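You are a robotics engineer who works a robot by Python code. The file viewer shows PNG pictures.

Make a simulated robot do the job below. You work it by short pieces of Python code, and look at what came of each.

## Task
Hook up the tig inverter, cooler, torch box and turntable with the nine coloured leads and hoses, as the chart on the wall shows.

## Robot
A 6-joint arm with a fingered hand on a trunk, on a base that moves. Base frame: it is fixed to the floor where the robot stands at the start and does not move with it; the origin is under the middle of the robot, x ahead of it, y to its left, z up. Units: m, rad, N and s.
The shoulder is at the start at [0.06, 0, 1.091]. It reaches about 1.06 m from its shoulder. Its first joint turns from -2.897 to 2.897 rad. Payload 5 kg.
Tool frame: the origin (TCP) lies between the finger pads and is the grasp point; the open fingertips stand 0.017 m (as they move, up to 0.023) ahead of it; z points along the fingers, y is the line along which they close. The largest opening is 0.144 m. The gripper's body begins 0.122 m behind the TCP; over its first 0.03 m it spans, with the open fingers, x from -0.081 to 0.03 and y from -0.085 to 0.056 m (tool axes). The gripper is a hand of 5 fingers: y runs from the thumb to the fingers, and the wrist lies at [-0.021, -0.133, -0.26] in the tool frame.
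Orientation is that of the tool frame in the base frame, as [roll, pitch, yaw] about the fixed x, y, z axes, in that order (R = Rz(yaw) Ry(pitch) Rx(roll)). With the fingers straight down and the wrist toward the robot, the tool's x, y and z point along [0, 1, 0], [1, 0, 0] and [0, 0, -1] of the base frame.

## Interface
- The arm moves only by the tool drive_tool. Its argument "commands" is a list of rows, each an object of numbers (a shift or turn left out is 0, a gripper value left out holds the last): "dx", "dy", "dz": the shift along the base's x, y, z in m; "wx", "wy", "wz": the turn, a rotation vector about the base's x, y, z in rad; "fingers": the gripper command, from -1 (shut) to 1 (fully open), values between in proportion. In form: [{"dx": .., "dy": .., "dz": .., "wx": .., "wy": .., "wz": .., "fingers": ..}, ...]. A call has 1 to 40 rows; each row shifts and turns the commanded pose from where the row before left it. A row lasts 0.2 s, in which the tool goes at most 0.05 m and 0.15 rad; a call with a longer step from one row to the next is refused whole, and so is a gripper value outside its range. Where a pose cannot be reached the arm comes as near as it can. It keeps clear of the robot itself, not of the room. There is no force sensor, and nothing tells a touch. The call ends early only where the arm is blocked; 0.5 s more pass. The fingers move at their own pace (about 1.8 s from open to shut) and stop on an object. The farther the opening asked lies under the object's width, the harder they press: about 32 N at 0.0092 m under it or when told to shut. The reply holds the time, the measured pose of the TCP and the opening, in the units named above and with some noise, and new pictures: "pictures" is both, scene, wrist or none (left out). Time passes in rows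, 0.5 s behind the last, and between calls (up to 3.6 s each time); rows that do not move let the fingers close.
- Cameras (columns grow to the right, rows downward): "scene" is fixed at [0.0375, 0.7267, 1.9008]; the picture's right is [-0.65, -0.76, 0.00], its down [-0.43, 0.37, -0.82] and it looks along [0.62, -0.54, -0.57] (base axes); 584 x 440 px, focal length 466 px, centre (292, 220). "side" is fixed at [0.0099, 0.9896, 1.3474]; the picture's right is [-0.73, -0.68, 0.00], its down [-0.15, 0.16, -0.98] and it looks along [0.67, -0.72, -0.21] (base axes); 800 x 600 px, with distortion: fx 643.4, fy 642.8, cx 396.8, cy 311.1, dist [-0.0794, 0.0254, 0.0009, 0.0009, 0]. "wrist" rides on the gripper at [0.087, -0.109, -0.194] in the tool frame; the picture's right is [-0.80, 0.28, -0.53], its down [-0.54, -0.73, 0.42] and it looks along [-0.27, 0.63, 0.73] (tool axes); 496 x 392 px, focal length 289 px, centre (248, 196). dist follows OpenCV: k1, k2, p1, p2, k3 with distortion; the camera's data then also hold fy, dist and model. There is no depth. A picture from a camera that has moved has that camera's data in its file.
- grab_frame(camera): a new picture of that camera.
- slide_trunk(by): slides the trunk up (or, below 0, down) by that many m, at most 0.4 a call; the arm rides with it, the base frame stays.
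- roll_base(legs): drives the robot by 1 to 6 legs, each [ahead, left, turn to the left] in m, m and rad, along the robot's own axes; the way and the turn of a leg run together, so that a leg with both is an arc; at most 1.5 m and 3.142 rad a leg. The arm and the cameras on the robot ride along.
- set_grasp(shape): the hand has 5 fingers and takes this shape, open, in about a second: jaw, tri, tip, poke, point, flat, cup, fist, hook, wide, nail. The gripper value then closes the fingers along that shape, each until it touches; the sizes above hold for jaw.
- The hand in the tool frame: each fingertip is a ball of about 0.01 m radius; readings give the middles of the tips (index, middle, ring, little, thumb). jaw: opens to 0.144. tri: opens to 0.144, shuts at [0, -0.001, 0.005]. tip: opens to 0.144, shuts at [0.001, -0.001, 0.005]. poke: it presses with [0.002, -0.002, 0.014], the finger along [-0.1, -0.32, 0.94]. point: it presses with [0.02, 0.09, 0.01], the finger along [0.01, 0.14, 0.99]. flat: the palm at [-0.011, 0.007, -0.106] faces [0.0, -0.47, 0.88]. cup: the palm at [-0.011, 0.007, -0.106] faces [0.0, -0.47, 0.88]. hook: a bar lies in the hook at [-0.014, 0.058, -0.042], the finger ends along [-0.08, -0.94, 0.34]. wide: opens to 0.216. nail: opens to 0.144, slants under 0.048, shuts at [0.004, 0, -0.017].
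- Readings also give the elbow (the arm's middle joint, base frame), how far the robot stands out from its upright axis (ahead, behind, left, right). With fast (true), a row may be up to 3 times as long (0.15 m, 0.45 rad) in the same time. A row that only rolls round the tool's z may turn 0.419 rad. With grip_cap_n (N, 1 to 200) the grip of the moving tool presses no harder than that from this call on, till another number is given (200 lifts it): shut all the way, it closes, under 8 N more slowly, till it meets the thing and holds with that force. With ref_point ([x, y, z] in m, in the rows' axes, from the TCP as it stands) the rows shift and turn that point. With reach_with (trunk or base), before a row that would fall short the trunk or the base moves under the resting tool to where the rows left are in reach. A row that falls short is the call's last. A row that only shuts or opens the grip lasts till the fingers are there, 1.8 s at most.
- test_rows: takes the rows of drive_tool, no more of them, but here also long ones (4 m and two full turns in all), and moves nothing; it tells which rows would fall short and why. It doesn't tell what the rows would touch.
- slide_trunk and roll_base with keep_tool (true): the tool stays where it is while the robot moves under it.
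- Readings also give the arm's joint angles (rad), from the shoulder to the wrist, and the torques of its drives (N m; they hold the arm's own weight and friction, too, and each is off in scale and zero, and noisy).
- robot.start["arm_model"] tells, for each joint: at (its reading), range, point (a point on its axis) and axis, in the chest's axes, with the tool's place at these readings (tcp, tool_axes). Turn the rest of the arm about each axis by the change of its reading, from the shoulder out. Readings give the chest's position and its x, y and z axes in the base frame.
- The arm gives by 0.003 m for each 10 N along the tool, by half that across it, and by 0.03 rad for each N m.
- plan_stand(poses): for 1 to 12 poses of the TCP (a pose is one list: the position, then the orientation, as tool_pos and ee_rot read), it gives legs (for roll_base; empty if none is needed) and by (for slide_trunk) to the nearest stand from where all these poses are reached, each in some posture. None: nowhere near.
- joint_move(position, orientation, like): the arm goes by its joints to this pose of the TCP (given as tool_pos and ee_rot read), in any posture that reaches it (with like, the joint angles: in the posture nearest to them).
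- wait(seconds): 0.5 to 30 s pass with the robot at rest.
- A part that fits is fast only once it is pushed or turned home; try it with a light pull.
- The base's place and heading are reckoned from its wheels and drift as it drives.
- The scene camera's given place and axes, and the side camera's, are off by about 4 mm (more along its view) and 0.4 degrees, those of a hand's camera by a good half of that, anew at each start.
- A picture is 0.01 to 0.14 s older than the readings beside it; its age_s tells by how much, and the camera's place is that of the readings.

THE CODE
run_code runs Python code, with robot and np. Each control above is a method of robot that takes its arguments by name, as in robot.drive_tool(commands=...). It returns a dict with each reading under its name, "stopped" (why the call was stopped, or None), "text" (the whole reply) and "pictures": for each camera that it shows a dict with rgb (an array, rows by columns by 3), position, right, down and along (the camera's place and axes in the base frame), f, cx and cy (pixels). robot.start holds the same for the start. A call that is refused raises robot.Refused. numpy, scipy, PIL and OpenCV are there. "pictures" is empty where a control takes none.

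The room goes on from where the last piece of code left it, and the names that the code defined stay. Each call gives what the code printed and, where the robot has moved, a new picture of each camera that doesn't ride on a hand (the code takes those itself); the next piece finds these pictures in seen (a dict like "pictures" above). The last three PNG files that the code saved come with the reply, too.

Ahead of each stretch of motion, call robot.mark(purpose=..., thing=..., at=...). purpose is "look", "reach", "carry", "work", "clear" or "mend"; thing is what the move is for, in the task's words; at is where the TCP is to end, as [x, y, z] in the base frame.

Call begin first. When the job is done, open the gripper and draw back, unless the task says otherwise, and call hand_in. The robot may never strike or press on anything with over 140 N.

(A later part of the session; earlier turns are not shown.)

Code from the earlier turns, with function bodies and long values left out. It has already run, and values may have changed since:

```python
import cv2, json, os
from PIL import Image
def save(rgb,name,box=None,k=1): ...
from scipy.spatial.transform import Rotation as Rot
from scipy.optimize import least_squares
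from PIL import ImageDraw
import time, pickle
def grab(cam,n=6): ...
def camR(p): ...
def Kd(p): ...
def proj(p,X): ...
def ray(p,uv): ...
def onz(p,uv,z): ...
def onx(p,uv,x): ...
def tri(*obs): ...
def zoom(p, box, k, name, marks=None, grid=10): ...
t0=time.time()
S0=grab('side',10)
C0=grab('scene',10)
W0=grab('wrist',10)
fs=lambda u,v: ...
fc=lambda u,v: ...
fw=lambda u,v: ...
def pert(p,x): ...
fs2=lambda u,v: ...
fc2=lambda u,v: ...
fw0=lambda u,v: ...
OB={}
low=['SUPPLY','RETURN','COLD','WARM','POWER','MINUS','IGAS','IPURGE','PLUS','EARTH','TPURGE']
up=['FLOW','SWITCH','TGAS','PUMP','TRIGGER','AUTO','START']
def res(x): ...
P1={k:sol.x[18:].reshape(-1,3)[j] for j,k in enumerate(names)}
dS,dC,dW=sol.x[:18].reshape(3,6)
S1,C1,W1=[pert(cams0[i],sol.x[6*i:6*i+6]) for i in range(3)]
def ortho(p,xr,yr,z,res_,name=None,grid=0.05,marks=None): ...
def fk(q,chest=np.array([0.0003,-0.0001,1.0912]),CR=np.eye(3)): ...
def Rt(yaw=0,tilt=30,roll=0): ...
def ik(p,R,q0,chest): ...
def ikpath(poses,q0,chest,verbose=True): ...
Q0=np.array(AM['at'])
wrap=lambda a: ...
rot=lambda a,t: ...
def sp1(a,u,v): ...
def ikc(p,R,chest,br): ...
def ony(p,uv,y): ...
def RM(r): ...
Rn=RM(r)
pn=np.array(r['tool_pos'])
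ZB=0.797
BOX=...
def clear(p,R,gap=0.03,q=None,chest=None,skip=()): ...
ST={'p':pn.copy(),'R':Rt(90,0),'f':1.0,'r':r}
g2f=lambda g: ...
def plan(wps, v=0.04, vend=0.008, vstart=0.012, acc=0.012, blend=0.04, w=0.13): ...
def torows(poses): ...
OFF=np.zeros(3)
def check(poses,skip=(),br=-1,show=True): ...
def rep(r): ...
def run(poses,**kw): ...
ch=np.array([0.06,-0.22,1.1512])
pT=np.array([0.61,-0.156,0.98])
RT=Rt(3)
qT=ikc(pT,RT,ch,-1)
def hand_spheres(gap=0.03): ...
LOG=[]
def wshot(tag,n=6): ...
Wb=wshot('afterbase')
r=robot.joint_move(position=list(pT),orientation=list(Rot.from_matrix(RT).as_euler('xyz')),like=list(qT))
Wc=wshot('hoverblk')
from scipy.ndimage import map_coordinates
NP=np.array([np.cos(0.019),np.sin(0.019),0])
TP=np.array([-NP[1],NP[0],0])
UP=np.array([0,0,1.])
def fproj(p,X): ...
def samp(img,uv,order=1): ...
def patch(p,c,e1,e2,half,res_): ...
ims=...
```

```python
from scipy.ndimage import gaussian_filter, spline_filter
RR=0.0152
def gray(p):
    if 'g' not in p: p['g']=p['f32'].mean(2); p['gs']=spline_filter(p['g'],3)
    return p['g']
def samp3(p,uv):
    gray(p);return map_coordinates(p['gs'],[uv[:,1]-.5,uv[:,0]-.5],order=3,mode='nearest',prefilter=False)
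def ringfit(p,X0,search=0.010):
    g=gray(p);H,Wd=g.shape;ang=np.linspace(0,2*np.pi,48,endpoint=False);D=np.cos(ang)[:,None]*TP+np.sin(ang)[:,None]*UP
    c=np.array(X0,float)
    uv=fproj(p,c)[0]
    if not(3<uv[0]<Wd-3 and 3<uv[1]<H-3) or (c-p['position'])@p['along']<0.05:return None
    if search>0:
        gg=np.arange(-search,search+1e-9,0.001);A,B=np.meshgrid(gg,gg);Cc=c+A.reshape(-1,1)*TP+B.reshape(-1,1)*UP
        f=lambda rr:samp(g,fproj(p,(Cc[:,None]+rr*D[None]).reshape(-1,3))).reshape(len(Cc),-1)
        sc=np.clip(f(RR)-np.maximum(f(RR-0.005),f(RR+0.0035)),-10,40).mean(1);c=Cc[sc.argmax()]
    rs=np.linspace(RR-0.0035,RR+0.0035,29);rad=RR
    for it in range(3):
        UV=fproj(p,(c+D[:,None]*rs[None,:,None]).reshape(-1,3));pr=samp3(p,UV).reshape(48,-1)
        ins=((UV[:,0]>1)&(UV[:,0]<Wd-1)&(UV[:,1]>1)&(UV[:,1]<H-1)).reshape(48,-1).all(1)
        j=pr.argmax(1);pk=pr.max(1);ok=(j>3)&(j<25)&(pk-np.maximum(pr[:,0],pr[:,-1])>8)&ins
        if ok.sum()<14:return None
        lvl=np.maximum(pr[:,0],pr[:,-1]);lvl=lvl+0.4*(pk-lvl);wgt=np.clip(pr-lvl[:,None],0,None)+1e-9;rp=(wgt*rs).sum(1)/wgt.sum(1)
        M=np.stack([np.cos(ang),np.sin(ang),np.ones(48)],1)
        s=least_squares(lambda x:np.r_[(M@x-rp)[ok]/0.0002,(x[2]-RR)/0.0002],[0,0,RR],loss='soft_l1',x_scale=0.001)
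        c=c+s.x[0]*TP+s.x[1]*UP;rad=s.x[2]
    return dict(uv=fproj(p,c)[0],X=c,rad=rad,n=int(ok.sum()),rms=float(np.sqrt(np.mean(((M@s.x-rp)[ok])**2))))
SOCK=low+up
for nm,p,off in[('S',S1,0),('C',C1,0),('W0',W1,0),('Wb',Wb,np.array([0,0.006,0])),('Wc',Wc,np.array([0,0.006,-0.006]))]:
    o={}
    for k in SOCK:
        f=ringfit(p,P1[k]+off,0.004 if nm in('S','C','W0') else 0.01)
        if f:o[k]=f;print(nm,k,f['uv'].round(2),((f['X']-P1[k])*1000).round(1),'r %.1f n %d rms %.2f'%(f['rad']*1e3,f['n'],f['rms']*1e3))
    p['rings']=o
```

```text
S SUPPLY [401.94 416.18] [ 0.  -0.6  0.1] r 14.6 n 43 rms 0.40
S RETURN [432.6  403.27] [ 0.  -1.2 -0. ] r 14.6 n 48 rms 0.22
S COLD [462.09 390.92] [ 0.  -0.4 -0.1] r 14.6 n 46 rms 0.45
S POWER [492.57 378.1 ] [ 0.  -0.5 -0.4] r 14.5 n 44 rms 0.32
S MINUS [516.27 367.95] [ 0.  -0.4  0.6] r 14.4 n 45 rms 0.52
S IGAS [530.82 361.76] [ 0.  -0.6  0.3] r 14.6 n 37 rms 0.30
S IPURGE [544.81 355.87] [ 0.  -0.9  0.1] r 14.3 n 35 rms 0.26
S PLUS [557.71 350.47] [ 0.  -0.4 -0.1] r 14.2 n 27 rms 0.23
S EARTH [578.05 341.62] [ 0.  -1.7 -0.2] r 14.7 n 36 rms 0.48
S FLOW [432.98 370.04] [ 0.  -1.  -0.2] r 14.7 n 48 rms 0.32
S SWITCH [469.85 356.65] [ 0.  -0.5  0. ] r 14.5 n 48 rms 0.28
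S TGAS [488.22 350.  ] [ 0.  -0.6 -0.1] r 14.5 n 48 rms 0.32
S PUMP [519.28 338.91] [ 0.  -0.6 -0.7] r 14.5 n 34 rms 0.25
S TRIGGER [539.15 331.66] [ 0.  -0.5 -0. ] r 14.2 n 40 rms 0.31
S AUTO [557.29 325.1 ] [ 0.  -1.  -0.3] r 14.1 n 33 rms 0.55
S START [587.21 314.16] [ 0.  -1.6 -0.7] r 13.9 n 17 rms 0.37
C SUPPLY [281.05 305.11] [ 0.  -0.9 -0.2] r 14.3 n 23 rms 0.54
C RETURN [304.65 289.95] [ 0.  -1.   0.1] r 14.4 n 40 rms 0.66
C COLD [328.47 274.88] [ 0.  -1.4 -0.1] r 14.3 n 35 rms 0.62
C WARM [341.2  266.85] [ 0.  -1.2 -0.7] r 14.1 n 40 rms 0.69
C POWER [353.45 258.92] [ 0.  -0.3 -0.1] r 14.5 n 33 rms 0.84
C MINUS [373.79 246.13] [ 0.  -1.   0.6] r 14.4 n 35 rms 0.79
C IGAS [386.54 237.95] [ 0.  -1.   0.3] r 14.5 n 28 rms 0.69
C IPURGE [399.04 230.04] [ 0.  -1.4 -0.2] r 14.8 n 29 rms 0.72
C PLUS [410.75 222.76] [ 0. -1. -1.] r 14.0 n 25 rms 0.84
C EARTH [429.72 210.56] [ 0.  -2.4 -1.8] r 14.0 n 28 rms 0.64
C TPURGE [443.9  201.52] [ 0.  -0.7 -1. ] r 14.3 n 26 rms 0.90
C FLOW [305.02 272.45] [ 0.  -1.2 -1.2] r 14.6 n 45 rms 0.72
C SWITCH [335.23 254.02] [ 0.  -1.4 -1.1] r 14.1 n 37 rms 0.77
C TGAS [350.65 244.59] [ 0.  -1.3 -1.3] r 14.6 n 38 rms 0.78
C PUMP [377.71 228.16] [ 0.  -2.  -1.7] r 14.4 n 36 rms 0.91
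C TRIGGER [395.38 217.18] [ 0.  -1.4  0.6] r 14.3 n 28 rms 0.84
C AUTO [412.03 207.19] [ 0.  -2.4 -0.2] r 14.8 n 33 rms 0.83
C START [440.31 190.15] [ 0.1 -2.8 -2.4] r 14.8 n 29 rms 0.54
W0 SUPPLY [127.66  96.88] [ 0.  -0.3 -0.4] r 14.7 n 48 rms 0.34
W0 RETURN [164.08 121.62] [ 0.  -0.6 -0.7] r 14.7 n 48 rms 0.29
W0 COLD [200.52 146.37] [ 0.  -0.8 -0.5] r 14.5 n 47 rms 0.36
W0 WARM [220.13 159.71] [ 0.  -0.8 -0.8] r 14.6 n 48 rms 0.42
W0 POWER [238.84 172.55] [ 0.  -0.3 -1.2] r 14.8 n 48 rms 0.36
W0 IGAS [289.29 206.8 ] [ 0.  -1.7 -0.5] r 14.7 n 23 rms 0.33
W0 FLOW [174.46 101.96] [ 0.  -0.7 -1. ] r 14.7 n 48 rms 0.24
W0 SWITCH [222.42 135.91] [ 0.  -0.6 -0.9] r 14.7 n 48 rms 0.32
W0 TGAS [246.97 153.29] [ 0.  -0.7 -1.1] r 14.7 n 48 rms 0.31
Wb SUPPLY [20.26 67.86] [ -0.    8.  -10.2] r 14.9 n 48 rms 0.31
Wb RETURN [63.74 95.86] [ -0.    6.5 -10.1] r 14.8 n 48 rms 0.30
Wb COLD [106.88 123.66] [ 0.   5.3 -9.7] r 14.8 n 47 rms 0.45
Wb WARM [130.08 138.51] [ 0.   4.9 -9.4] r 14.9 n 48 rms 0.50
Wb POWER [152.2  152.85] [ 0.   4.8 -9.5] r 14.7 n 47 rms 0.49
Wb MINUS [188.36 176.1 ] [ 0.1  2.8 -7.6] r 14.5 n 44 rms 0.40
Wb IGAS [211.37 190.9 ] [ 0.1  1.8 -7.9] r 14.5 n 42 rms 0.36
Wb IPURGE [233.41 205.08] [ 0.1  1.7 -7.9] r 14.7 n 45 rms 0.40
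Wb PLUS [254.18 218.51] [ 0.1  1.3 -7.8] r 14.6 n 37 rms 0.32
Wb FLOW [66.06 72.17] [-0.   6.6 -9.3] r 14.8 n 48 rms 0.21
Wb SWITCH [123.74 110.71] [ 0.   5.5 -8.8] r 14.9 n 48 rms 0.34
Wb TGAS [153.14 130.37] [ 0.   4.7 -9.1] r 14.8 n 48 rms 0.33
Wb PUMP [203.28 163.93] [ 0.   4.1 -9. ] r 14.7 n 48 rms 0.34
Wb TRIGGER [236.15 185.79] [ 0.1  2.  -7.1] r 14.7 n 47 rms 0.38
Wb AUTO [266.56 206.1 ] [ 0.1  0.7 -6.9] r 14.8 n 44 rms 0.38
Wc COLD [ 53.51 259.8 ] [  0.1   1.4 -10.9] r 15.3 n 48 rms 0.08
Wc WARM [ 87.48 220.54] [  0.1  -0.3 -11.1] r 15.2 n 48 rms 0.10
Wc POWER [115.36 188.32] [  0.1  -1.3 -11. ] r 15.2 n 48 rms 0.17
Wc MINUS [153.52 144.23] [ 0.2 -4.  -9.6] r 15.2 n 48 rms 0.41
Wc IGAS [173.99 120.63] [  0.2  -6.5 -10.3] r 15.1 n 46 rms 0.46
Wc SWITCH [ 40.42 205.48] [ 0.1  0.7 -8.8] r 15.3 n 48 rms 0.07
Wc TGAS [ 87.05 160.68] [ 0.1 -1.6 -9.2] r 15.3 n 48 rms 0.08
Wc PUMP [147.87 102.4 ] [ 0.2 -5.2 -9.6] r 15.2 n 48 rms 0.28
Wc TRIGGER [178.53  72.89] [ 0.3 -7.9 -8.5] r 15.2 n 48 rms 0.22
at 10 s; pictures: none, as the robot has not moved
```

```python
W0['rings']=W1['rings'];S0['rings']=S1['rings'];C0['rings']=C1['rings'];W0['ep']=0;Wb['ep']=1;Wc['ep']=1
for p in(W0,Wb,Wc):p.setdefault('raw',{k:np.array(p[k],float) for k in('position','right','down','along')})
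CAL=dict(mount=np.zeros(6),ep={0:np.zeros(3),1:np.zeros(3)},S=dS.copy(),C=dC.copy(),y={k:float(P1[k]@TP) for k in SOCK},d=float(np.mean([P1[k]@NP for k in SOCK])),ang=0.019,z=[0.857,0.932],dm=np.zeros(4))
MACH=dict(SUPPLY=0,RETURN=0,FLOW=0,COLD=1,WARM=1,POWER=1,SWITCH=1,TGAS=1,MINUS=2,IGAS=2,IPURGE=2,PLUS=2,PUMP=2,TRIGGER=2,AUTO=2,EARTH=3,TPURGE=3,START=3)
EP=1
def sockpos(k,c=None):
    c=c or CAL;n=np.array([np.cos(c['ang']),np.sin(c['ang']),0]);t=np.array([-n[1],n[0],0])
    return n*(c['d']+c['dm'][MACH[k]])+t*c['y'][k]+UP*c['z'][int(k in up)]
def wcam(p,c=None,extra=None):
    # wrist camera with the calibrated mount, in the frame that the robot reports now
    c=c or CAL;raw=p['raw'];R=camR(raw);m=c['mount']
    pos=raw['position']+R.T@m[:3];R=rot1(m[3:])@R
    if extra is not None: pos=pos+extra[:3];R=R@rot1(extra[3:]).T
    e=c['ep'][p['ep']];Z=rot1([0,0,e[2]]);pos=Z@pos+[e[0],e[1],0];R=R@Z.T
    q=dict(p);q['position']=pos;q['right'],q['down'],q['along']=R;return q
rot1=lambda v:Rot.from_rotvec(v).as_matrix()
TIES={k:[(('S','C',W0)[i],uv) for i,uv in OB[k]] for k in OB if k not in SOCK}
fwc=lambda u,v:(u/6,130+v/6)
for k,uv in dict(b1tip=None,b2tip=(455,1313),g1tip=(626,1007),g2tip=(763,787),r1tip=(888,658),r2tip=(948,483),goldtop=(1171,107),blktop=(1143,925)).items():
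    if uv:TIES[k].append((Wc,fwc(*uv)))
for k,uv in dict(b1tip=(100,303),b2tip=(149,338),g1tip=(214,370),g2tip=(269,401),r1tip=(302,429),r2tip=(356,449),k1tip=(468,576),k2tip=(520,592),goldtop=(440,482)).items():
    TIES[k].append((Wb,(uv[0]/2.5,uv[1]/2.5)))
VIEWS=[W0,Wb,Wc]
def BA(verbose=True):
    global NP,TP
    tn=list(TIES);eps=[e for e in CAL['ep'] if e!=EP]
    def unpack(x):
        c=dict(mount=x[:6],S=x[6:12],C=x[12:18],d=x[18],ang=x[19],z=x[20:22],dm=x[22:26],y=dict(zip(SOCK,x[26:44])));i=44
        c['ep']={EP:np.zeros(3)}
        for e in eps:c['ep'][e]=x[i:i+3];i+=3
        X=x[i:i+3*len(tn)].reshape(-1,3);i+=3*len(tn);return c,X,x[i:].reshape(-1,6)
    def fixedcam(nm,c):
        q=pert(S0 if nm=='S' else C0,c[nm]);e=c['ep'][0];Z=rot1([0,0,e[2]]);q['position']=Z@q['position']+[e[0],e[1],0];q['right'],q['down'],q['along']=camR(q)@Z.T;return q
    def res(x):
        c,X,ex=unpack(x);r=[];cams={id(p):wcam(p,c,ex[i]) for i,p in enumerate(VIEWS)};cams['S']=fixedcam('S',c);cams['C']=fixedcam('C',c)
        SP={k:sockpos(k,c) for k in SOCK}
        for key,p,sg in[('S',S0,0.15),('C',C0,0.2)]+[(id(p),p,0.12) for p in VIEWS]:
            ks=[k for k,f in p['rings'].items() if f['n']>=30]
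            if ks:r+=list(((fproj(cams[key],[SP[k] for k in ks])-[p['rings'][k]['uv'] for k in ks])/sg).ravel())
        for j,k in enumerate(tn):
            for p,uv in TIES[k]:r+=list((fproj(cams[p if isinstance(p,str) else id(p)],X[j])[0]-uv)/0.5)
        r+=list(c['mount']/([0.002]*3+[0.004]*3))+list(c['S']/([0.004]*3+[0.006]*3))+list(c['C']/([0.004]*3+[0.006]*3))+list(c['dm']/0.0003)+list((ex/([0.0002]*3+[0.0005]*3)).ravel())
        for e in eps:r+=list(c['ep'][e]/[0.02,0.02,0.03])
        return np.array(r)
    x0=np.r_[CAL['mount'],CAL['S'],CAL['C'],CAL['d'],CAL['ang'],CAL['z'],CAL['dm'],[CAL['y'][k] for k in SOCK],np.ravel([CAL['ep'][e] for e in eps]),np.ravel([P1[k] for k in tn]),np.zeros(6*len(VIEWS))]
    s=least_squares(res,x0,x_scale=0.001,loss='soft_l1',max_nfev=25)
    c,X,ex=unpack(s.x);CAL.update(c);CAL['Scam']=fixedcam('S',c);CAL['Ccam']=fixedcam('C',c)
    for j,k in enumerate(tn):P1[k]=X[j]
    for k in SOCK:P1[k]=sockpos(k)
    NP=np.array([np.cos(c['ang']),np.sin(c['ang']),0]);TP=np.array([-NP[1],NP[0],0])
    sd=np.sqrt(np.diag(np.linalg.inv(s.jac.T@s.jac)))
    if verbose:
        print('rms',np.sqrt(np.mean(s.fun**2)).round(2),'mount',c['mount'],'sd',sd[:6]);print('ep',c['ep'],'S',c['S'],'C',c['C']);print('d %.4f(%.4f) ang %.4f'%(c['d'],sd[18],c['ang']),'z',c['z'],sd[20:22],'dm',c['dm']);print('extra max',np.abs(ex).max(0))
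    return ex
t0=time.time();ex=BA();print(time.time()-t0)
for k in P1:print(k,P1[k], round(CAL['y'][k],4) if k in SOCK else '')
```

```text
Traceback (most recent call last):
  File "code13", line 55, in <module>
    t0=time.time();ex=BA();print(time.time()-t0)
                      ~~^^
  File "code13", line 51, in BA
    sd=np.sqrt(np.diag(np.linalg.inv(s.jac.T@s.jac)))
                       ~~~~~~~~~~~~~^^^^^^^^^^^^^^^
numpy.linalg.LinAlgError: Singular matrix
at 10 s; pictures: none, as the robot has not moved
```

```python
_inv=np.linalg.inv
import inspect
for p in(S0,C0):
    for k,f in p['rings'].items():
        if k in('START','TPURGE','EARTH','PLUS'): f['n']=max(f['n'],30)
t0=time.time();ex=BA();print(time.time()-t0)
for k in P1:print(k,P1[k], round(CAL['y'][k],4) if k in SOCK else '')
```

```text
rms 0.47 mount [-0.0001  0.0004 -0.0009 -0.0012  0.0021 -0.0024] sd [0.0011 0.001  0.0019 0.0014 0.0015 0.0021]
ep {1: array([0., 0., 0.]), 0: array([-0.0049,  0.0011,  0.0026])} S [-0.0026  0.0037 -0.0004 -0.0005 -0.0034 -0.0029] C [ 0.001  -0.0029 -0.0031  0.0023 -0.0006  0.0003]
d 0.8382(0.0014) ang 0.0185 z [0.8581 0.9332] [0.0024 0.0023] dm [ 0.      0.     -0.0001  0.    ]
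extra max [0.     0.     0.0001 0.0001 0.0004 0.    ]
22.465572118759155
SUPPLY [0.8369 0.0796 0.8581] 0.0641
FLOW [ 0.8388 -0.0208  0.9332] -0.0363
RETURN [ 0.8388 -0.0206  0.8581] -0.0362
SWITCH [ 0.8413 -0.1559  0.9332] -0.1715
TGAS [ 0.8427 -0.2311  0.9332] -0.2466
COLD [ 0.8408 -0.1288  0.8581] -0.1444
POWER [ 0.8431 -0.253   0.8581] -0.2686
PUMP [ 0.8452 -0.3709  0.9332] -0.3865
TRIGGER [ 0.8471 -0.4711  0.9332] -0.4867
AUTO [ 0.8489 -0.5709  0.9332] -0.5866
MINUS [ 0.845  -0.361   0.8581] -0.3766
IGAS [ 0.8464 -0.434   0.8581] -0.4496
IPURGE [ 0.8477 -0.5081  0.8581] -0.5237
PLUS [ 0.8491 -0.5812  0.8581] -0.5968
START [ 0.8524 -0.757   0.9332] -0.7727
EARTH [ 0.8515 -0.7067  0.8581] -0.7223
TPURGE [ 0.8534 -0.8067  0.8581] -0.8224
b1tip [ 0.7784 -0.0102  0.8062] 
b2tip [ 0.7747 -0.0606  0.8074] 
g1tip [ 0.7815 -0.1216  0.8074] 
g2tip [ 0.7851 -0.1764  0.8076] 
r1tip [ 0.7775 -0.2174  0.8078] 
r2tip [ 0.7915 -0.2703  0.8082] 
k1tip [ 0.7316 -0.4353  0.8102] 
k2tip [ 0.7472 -0.4927  0.8097] 
goldtop [ 0.7619 -0.3554  0.884 ] 
blktop [ 0.6658 -0.1515  0.8862] 
WARM [ 0.842  -0.1909  0.8581] -0.2064
o1tip [0.9885 0.5545 0.8109] 
o2tip [0.9379 0.5408 0.8093] 
scr1 [0.7357 0.1983 0.8492] 
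scr2 [0.5314 0.1962 0.8505] 
scr3 [0.7718 0.2792 0.8102] 
ball [0.7015 0.4018 0.8456] 
h1 [0.6107 0.3445 0.8443] 
h2 [0.6089 0.4156 0.8451]
at 10 s; pictures: none, as the robot has not moved
```

```python
OFF=np.array([-0.007,0.0045,0.001]);ZB=0.799
def draw(p,lines,box,k,name=None,col=(255,0,255),gain=1.0):
    rgb=np.clip(255*(p['f32']/255)**(1/gain),0,255).astype(np.uint8)
    im=Image.fromarray(rgb).crop(box);im=im.resize((int(im.width*k),int(im.height*k)),Image.BICUBIC);d=ImageDraw.Draw(im)
    for L in lines:
        uv=(fproj(p,L)-box[:2])*k;d.line([tuple(x) for x in uv],fill=col,width=1)
    if name:im.save(name)
    return im
def around(p,X,h):
    u,v=fproj(p,X)[0];return(int(u-h),int(v-h),int(u-h)+2*h,int(v-h)+2*h)
def sq(c,yaw,w,z):
    a=np.radians(yaw+45+90*np.arange(5));return np.c_[c[0]+w/2**.5*np.cos(a),c[1]+w/2**.5*np.sin(a),np.full(5,z)]
def finial(c,yaw,z0,head=True):
    L=[sq(c,yaw,.021,z0),sq(c,yaw,.024,z0+.028)]
    if head:L+=[sq(c,yaw,.022,z0+.044)]
    L+=[np.array([[c[0],c[1],z0+.085],[c[0],c[1],z0+.088]])];return L
def tile(ims,name,cols=3):
    w=max(i.width for i in ims);h=max(i.height for i in ims);o=Image.new('RGB',(w*min(cols,len(ims)),h*((len(ims)+cols-1)//cols)))
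    for j,i in enumerate(ims):o.paste(i,(w*(j%cols),h*(j//cols)))
    o.save(name)
ims=[]
for c,yaw,hd in[(P1['blktop'],0,True),(P1['goldtop'],20,False)]:
    for p in(wcam(Wc),wcam(Wb),wcam(W0),CAL['Scam']):
        ims.append(draw(p,finial(c,yaw,ZB,hd),around(p,[c[0],c[1],ZB+0.04],24),8,gain=1.8))
tile(ims,'a.png',4)
```

```text
at 10 s; pictures: a.png
```

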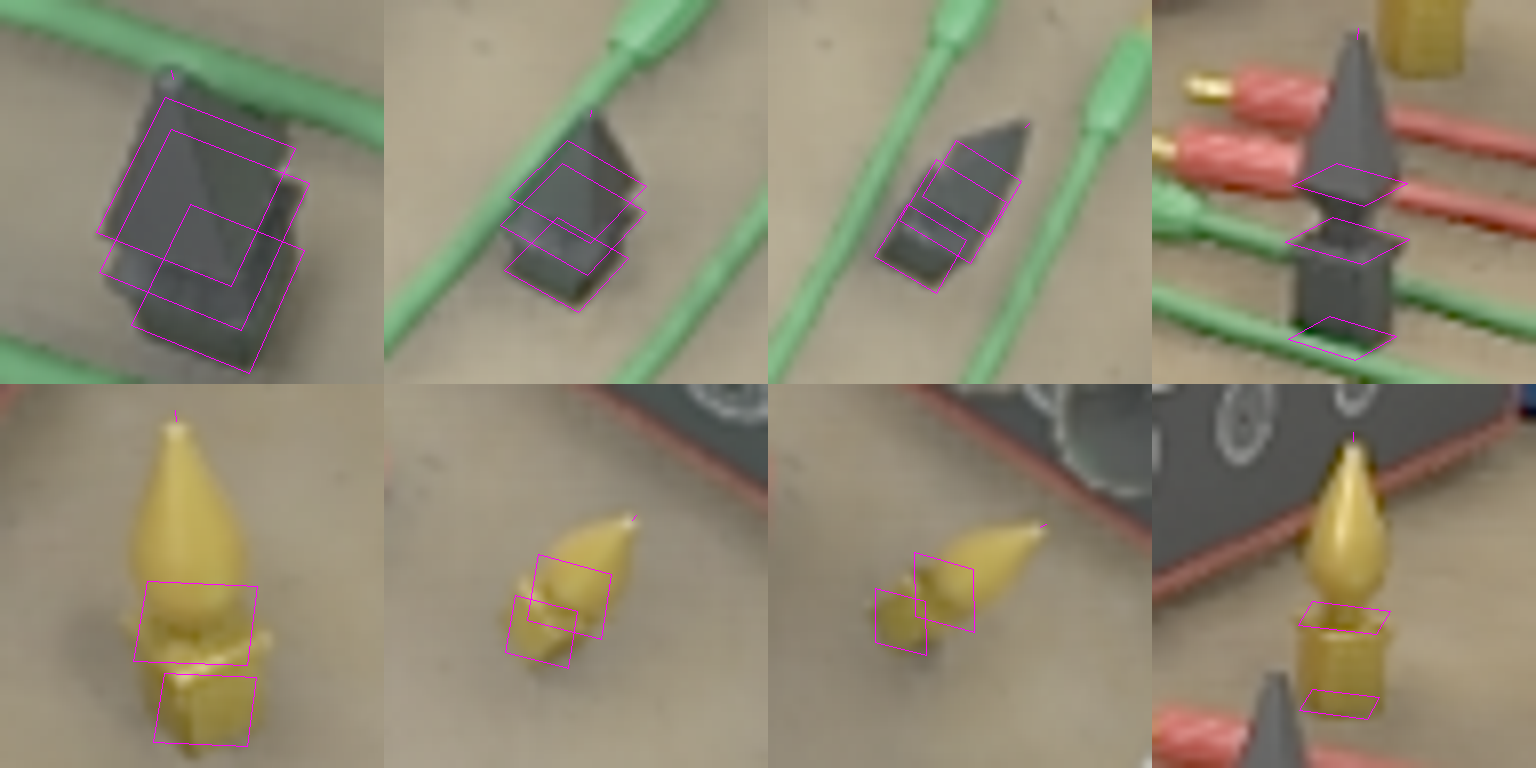

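```python
pw=wcam(Wc);b=around(pw,[P1['goldtop'][0],P1['goldtop'][1],ZB+0.04],24)
cs=[onz(pw,(b[0]+u/8,b[1]+(v-384)/8),ZB+0.028) for u,v in[(122,622),(180,680),(272,637)]];print(cs,np.degrees(np.arctan2(*(cs[1]-cs[0])[1::-1])),np.degrees(np.arctan2(*(cs[2]-cs[1])[1::-1])),(cs[0]+cs[2])/2)
HOME=dict(blk=P1['blktop'].copy(),gold=P1['goldtop'].copy())
TIP=np.array([0.0005,0,0.005])
def tcp(pinch,R): return np.array(pinch,float)-R@TIP
Rb=Rt(-1);gb=tcp([0.666,-0.152,ZB+0.036],Rb)
ps=plan([(gb-Rb[:,2]*0.075,Rb,0.05),(gb-Rb[:,2]*0.035,Rb,0.046,0.02)],v=0.025);check(ps)
r=run(ps);print(r['fingertips'],r['joint angles'])
W=wshot('preblk');W['ep']=1
def prep(W):
    W['ep']=EP;W['raw']={k:np.array(W[k],float) for k in('position','right','down','along')};return wcam(W)
pw=prep(W)
tips=np.array(r['fingertips'])[[0,4]]@RM(r).T+r['tool_pos']
def circ(p,c,rad):
    a=np.linspace(0,2*np.pi,25);v=c-p['position'];v/=np.linalg.norm(v);e1=np.cross(v,p['down']);e1/=np.linalg.norm(e1);e2=np.cross(v,e1);return c+rad*(np.cos(a)[:,None]*e1+np.sin(a)[:,None]*e2)
draw(pw,finial(HOME['blk'],-1,ZB)+[circ(pw,t,0.01) for t in tips],(120,150,340,370),5,'a.png',gain=1.6)
Sa=grab('side',3);zoom(Sa,(480,320,620,460),7,'b.png')
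```

```text
[array([ 0.7767, -0.3494,  0.827 ]), array([ 0.7577, -0.3389,  0.827 ]), array([ 0.7453, -0.358 ,  0.827 ])] 151.20900840404568 -123.12707683905937 [ 0.761  -0.3537  0.827 ]
rows 6 clear (0.0576, 'bench', 0, 5) J4 2.18..2.30 J5 -1.07..-1.01 J6 0.23..0.42 elbow>=2.16 maxstep 0.08
t 11.4 pos [0.6449, -0.1508, 0.8701] err mm [-0.7  0.8  0.7] rot err [-0.     0.004  0.   ] gap 0.0506 stopped None
[[0.0008, 0.0344, 0.0059], [-0.0126, -0.005, -0.0666], [-0.035, -0.0105, -0.0782], [-0.0515, -0.0116, -0.0882], [0.0004, -0.036, 0.0041]] [-0.48, 0.525, 0.0, 2.161, 2.178, -1.012, 0.419]
at 11 s; pictures: scene, side, a.png, b.png
```

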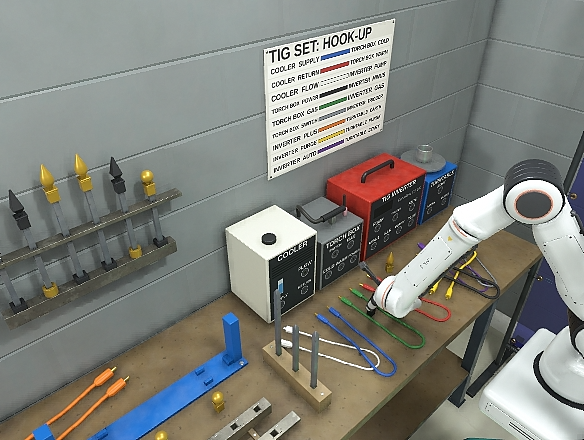

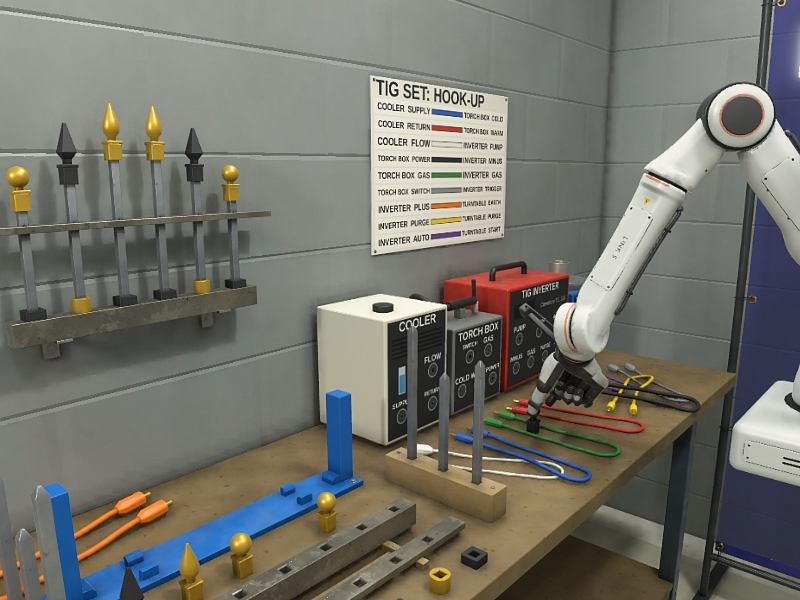

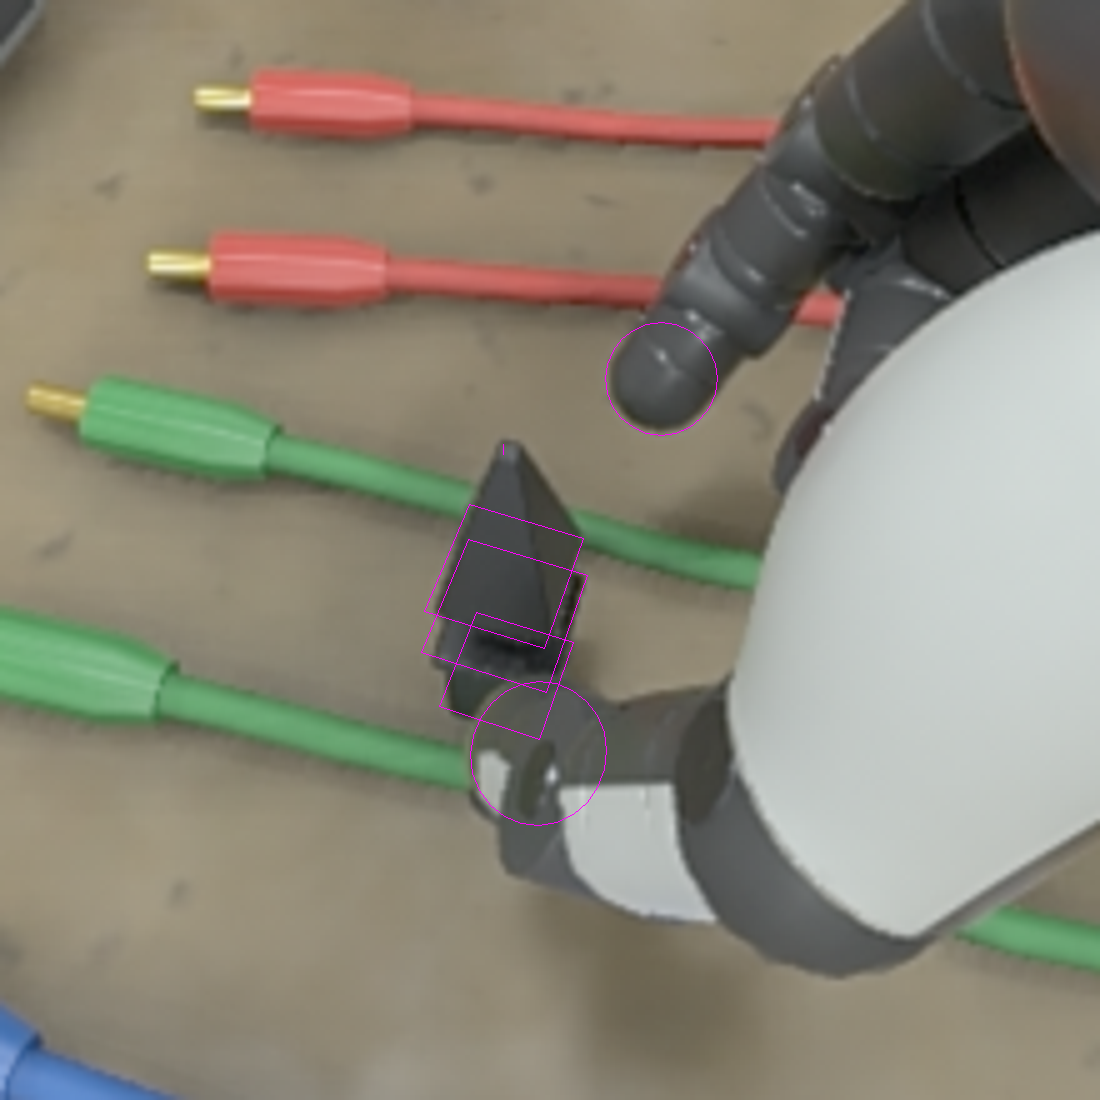

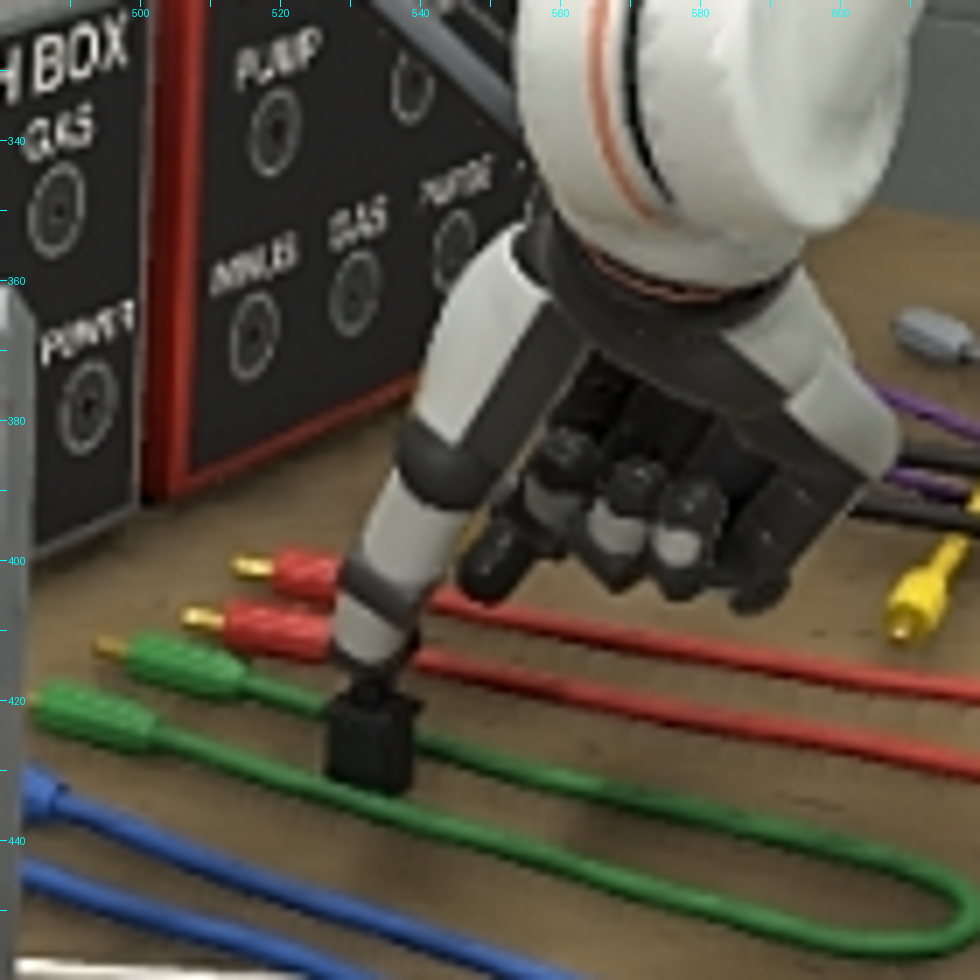

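```python
X=ony(CAL['Scam'],(480+750/7,320+612/7),r['tool_pos'][1]-0.053);print('little knuckle bottom rel TCP',X-np.array(r['tool_pos']))
gb=tcp([0.6655,-0.152,ZB+0.036],Rb)
r=run(plan([(gb,Rb,0.04)],v=0.012,vend=0.006)+[(gb,Rb,-1.0)],grip_cap_n=15);print(r['fingertips'])
Wg=wshot('gripblk');pw=prep(Wg)
a=draw(pw,finial([0.665,-0.1515],-1,ZB),(150,170,330,350),4,gain=1.6)
if 0.012<r['finger_gap']<0.03:
    robot.mark(purpose='carry',thing='black finial, parked on the inverter top',at=[0.885,-0.365,1.107])
    pb=np.array([0.885,-0.365,1.067+gb[2]-ZB])
    ps=plan([(gb+[0,0,0.05],Rb,None,0.02),([0.72,-0.25,1.09],Rb),([0.80,-0.34,pb[2]+0.04],Rb),(pb+[0,0,0.035],Rb),(pb+[0,0,0.012],Rb,None,0.012)],vstart=0.006);check(ps[3:])
    r=run(ps);print(r['fingertips'])
    W=wshot('parkblk');pw=prep(W)
    c=np.array(r['tool_pos'])-gb+[0.665,-0.1515,ZB]
    b=draw(pw,finial(c,-1,c[2]),(150,170,330,350),4,gain=1.6);tile([a,b],'a.png')
    Sa=grab('side',4);zoom(Sa,(450,230,590,330),8,'b.png');zoom(pw,(0,0,496,392),2.5,'c.png',grid=20)
```

```text
little knuckle bottom rel TCP [-0.0752 -0.053  -0.0048]
t 14.0 pos [0.6631, -0.151, 0.8397] err mm [0.5 0.9 0.6] rot err [-0.     0.002  0.   ] gap 0.016 stopped None
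[[0.0019, 0.0132, 0.0056], [-0.0114, -0.0058, -0.0707], [-0.0356, -0.01, -0.0829], [-0.0504, -0.011, -0.0911], [0.0006, -0.0194, 0.0044]]
rows 15 clear (0.0373, 'inv', 0, 14) J4 2.24..2.61 J5 -1.11..-1.03 J6 -0.70..0.28 elbow>=1.35 maxstep 0.13
t 18.7 pos [0.8876, -0.3639, 1.1197] err mm [2.6 1.1 0.6] rot err [-0.     0.002  0.   ] gap 0.0153 stopped None
[[0.0019, 0.0132, 0.0056], [-0.0117, -0.0034, -0.0838], [-0.0347, -0.0059, -0.0923], [-0.0514, -0.0069, -0.1015], [0.0008, -0.0178, 0.0032]]
at 19 s; pictures: scene, side, a.png, b.png, c.png
```

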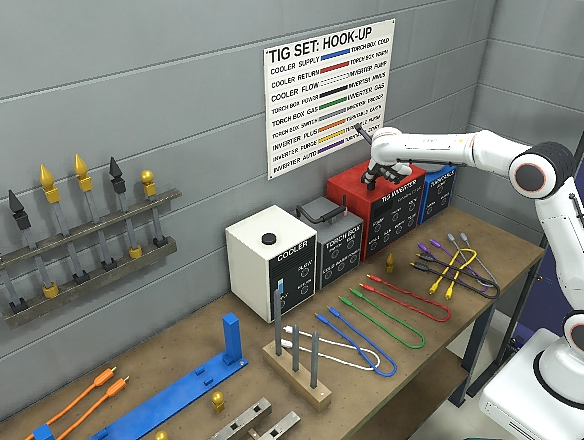

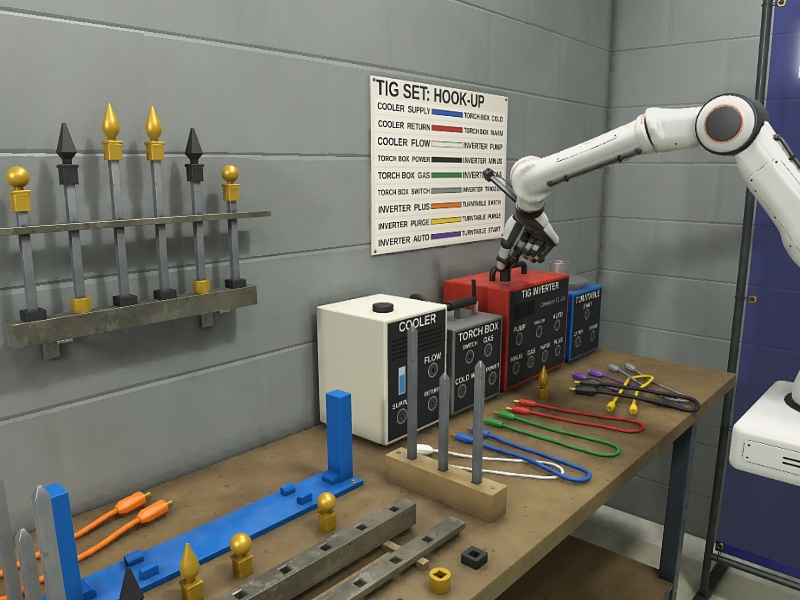

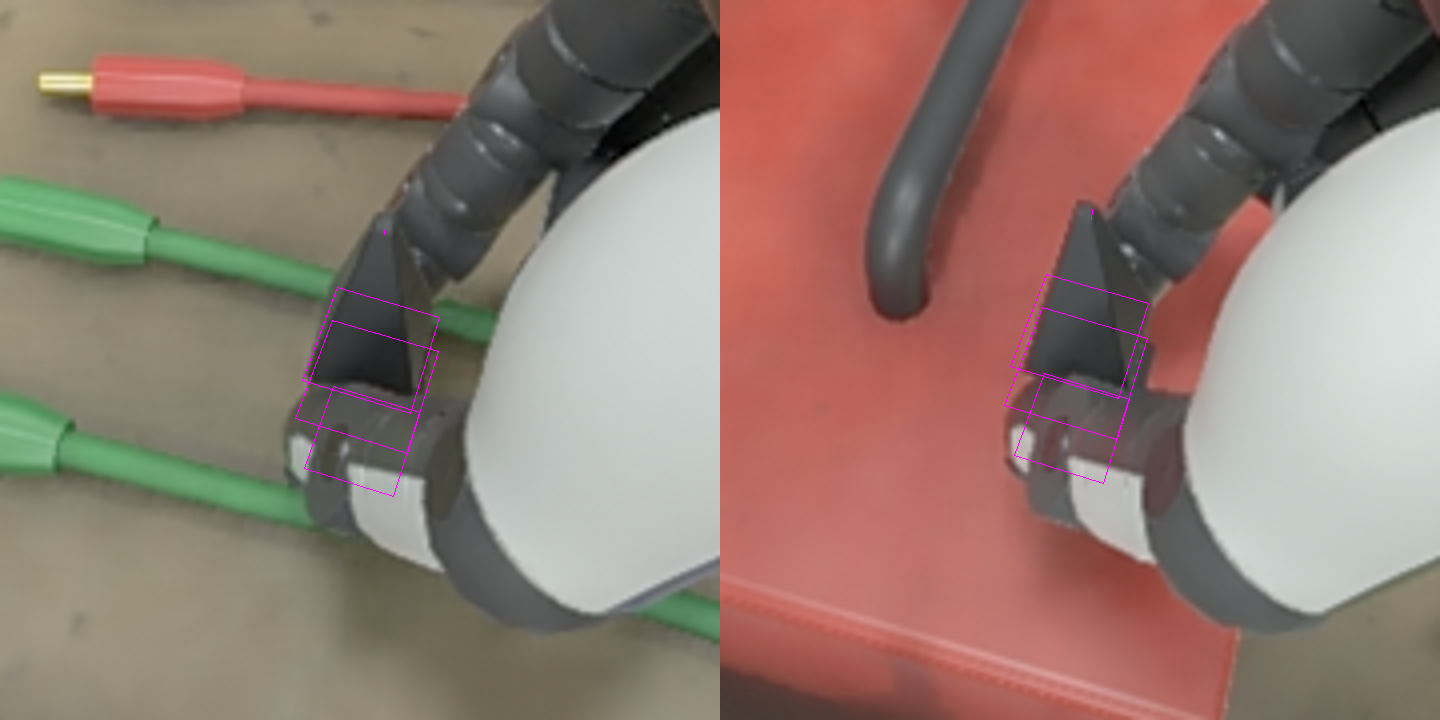

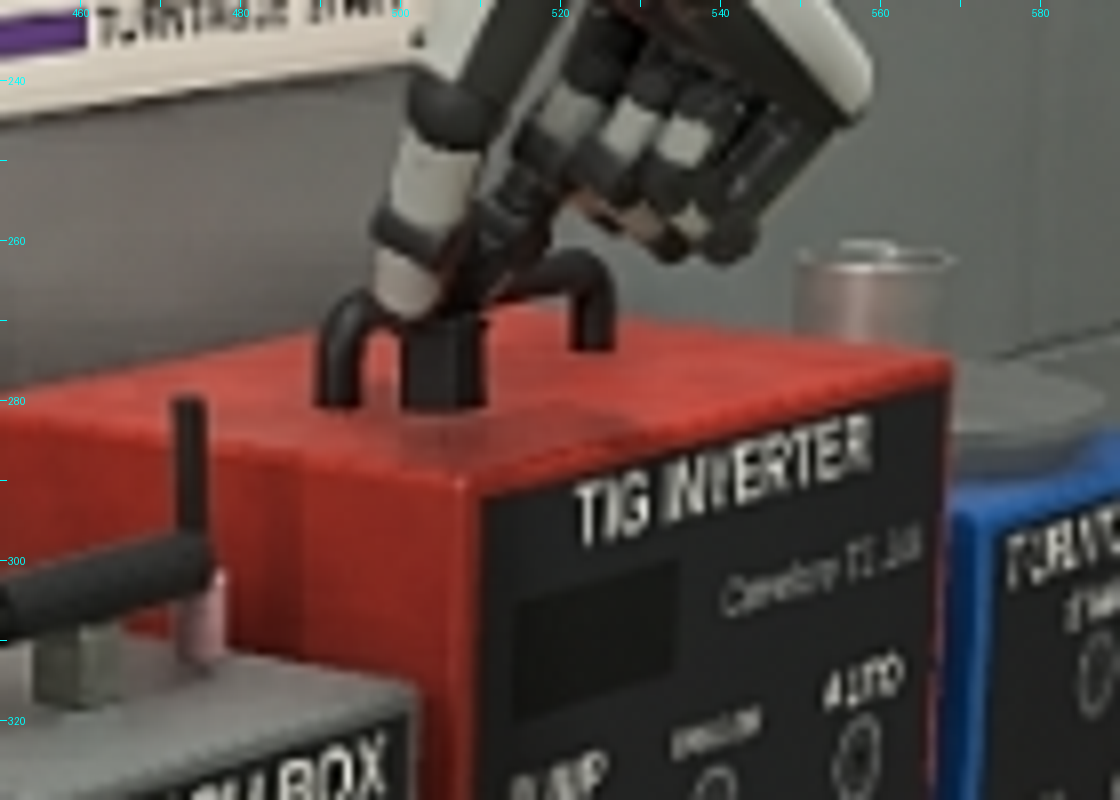

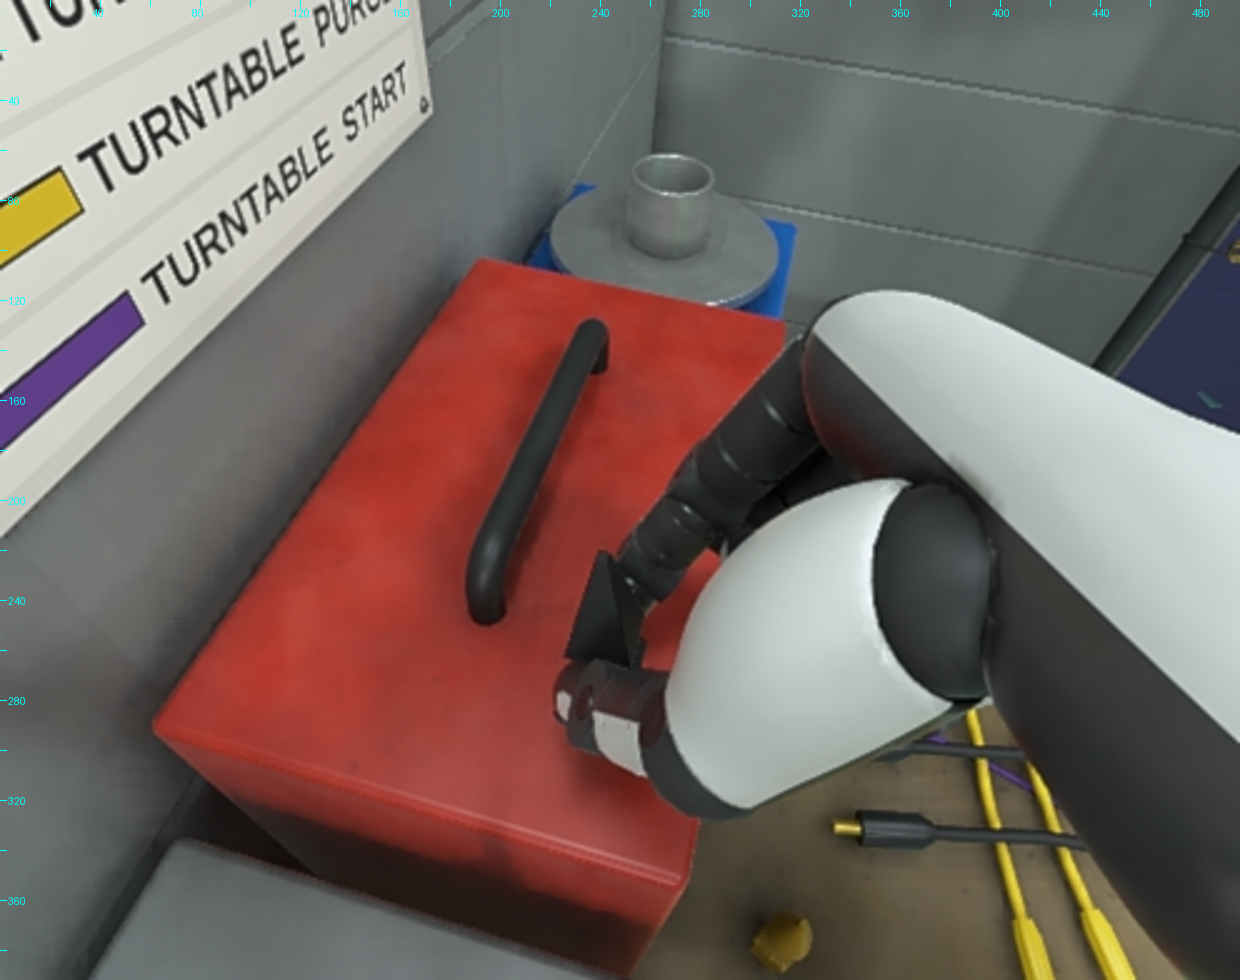

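```python
Sc=CAL['Scam'];Cc=CAL['Ccam']
print(tri((pw,(194.8,243.3)),(Sc,(492.5,280.6))),tri((pw,(194.8,243.3)),(wcam(Wb),(627/2.5,280/2.5))))
print(tri((pw,(272,353)),(Sc,(507.6,290.5))),tri((pw,(272,353)),(wcam(Wc),(228/2.5,45/2.5))))
print('finial bottom',onx(Sc,(505.3,280.8),0.889), 'expected z',r['tool_pos'][2]-(0.8397-ZB))
print(r['chest position'],r['chest axes'])
```

```text
(array([ 0.9442, -0.3892,  1.0694]), [0.0004, 0.0004]) (array([ 0.9441, -0.39  ,  1.0699]), [0.0007, 0.0007])
(array([ 0.8465, -0.3133,  1.0657]), [0.0013, 0.0013]) (array([ 0.8459, -0.3134,  1.0669]), [0.0004, 0.0004])
finial bottom [ 0.889  -0.3645  1.0782] expected z 1.079
[0.0621, -0.2152, 1.1507] [[1.0, 0.0057, -0.0015], [-0.0057, 1.0, -0.0003], [0.0015, 0.0003, 1.0]]
at 19 s; pictures: none, as the robot has not moved
```

```python
def close(g=None): return [(ST['p'].copy(),ST['R'].copy(),-1.0 if g is None else g2f(g))]
p0=ST['p']+[0,0,-0.0098]
r=run(plan([(p0,None,None)],v=0.004,vend=0.003,vstart=0.004))
PARK=dict(blk=(np.array(r['tool_pos']),Rb.copy()))
robot.mark(purpose='clear',thing='black finial',at=list(p0-Rb[:,2]*0.07))
r=run(close(0.048));print(r['fingertips'])
Rg=Rt(-5);gg=tcp([0.761,-0.354,ZB+0.040],Rg)
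robot.mark(purpose='reach',thing='gold finial standing before the MINUS socket',at=list(gg))
ps=plan([(p0+[-0.06,0,0.025],Rb,None,0.025),([0.75,-0.36,1.09],Rg),(gg-Rg[:,2]*0.10,Rg),(gg-Rg[:,2]*0.04,Rg,0.046,0.02)],vstart=0.008);check(ps)
r=run(ps)
W=wshot('pregold');pw=prep(W)
tips=np.array(r['fingertips'])[[0,4]]@RM(r).T+r['tool_pos']
draw(pw,finial([0.761,-0.354],-31,ZB,False)+[circ(pw,t,0.01) for t in tips],(120,150,340,370),5,'a.png',gain=1.6)
zoom(pw,(0,0,496,392),2.5,'c.png',grid=20,marks=fproj(pw,[P1[k] for k in SOCK]))
```

```text
t 19.6 pos [0.8854, -0.3652, 1.1112] err mm [ 0.4 -0.2  1.9] rot err [0.001 0.002 0.   ] gap 0.0153 stopped None
t 21.3 pos [0.8853, -0.3653, 1.1113] err mm [ 0.3 -0.3  2. ] rot err [0.001 0.004 0.   ] gap 0.0487 stopped None
[[0.0005, 0.0342, 0.0041], [-0.0122, -0.005, -0.0676], [-0.0346, -0.0118, -0.08], [-0.0515, -0.0121, -0.0887], [-0.0002, -0.0363, 0.0037]]
rows 14 clear (0.0325, 'inv', 0, 0) J4 1.91..2.55 J5 -1.05..-0.82 J6 -0.65..0.17 elbow>=1.42 maxstep 0.12
t 24.6 pos [0.7372, -0.3502, 0.8784] err mm [-1.   1.8  0.7] rot err [0.003 0.003 0.004] gap 0.0483 stopped None
at 25 s; pictures: scene, side, a.png, c.png
```

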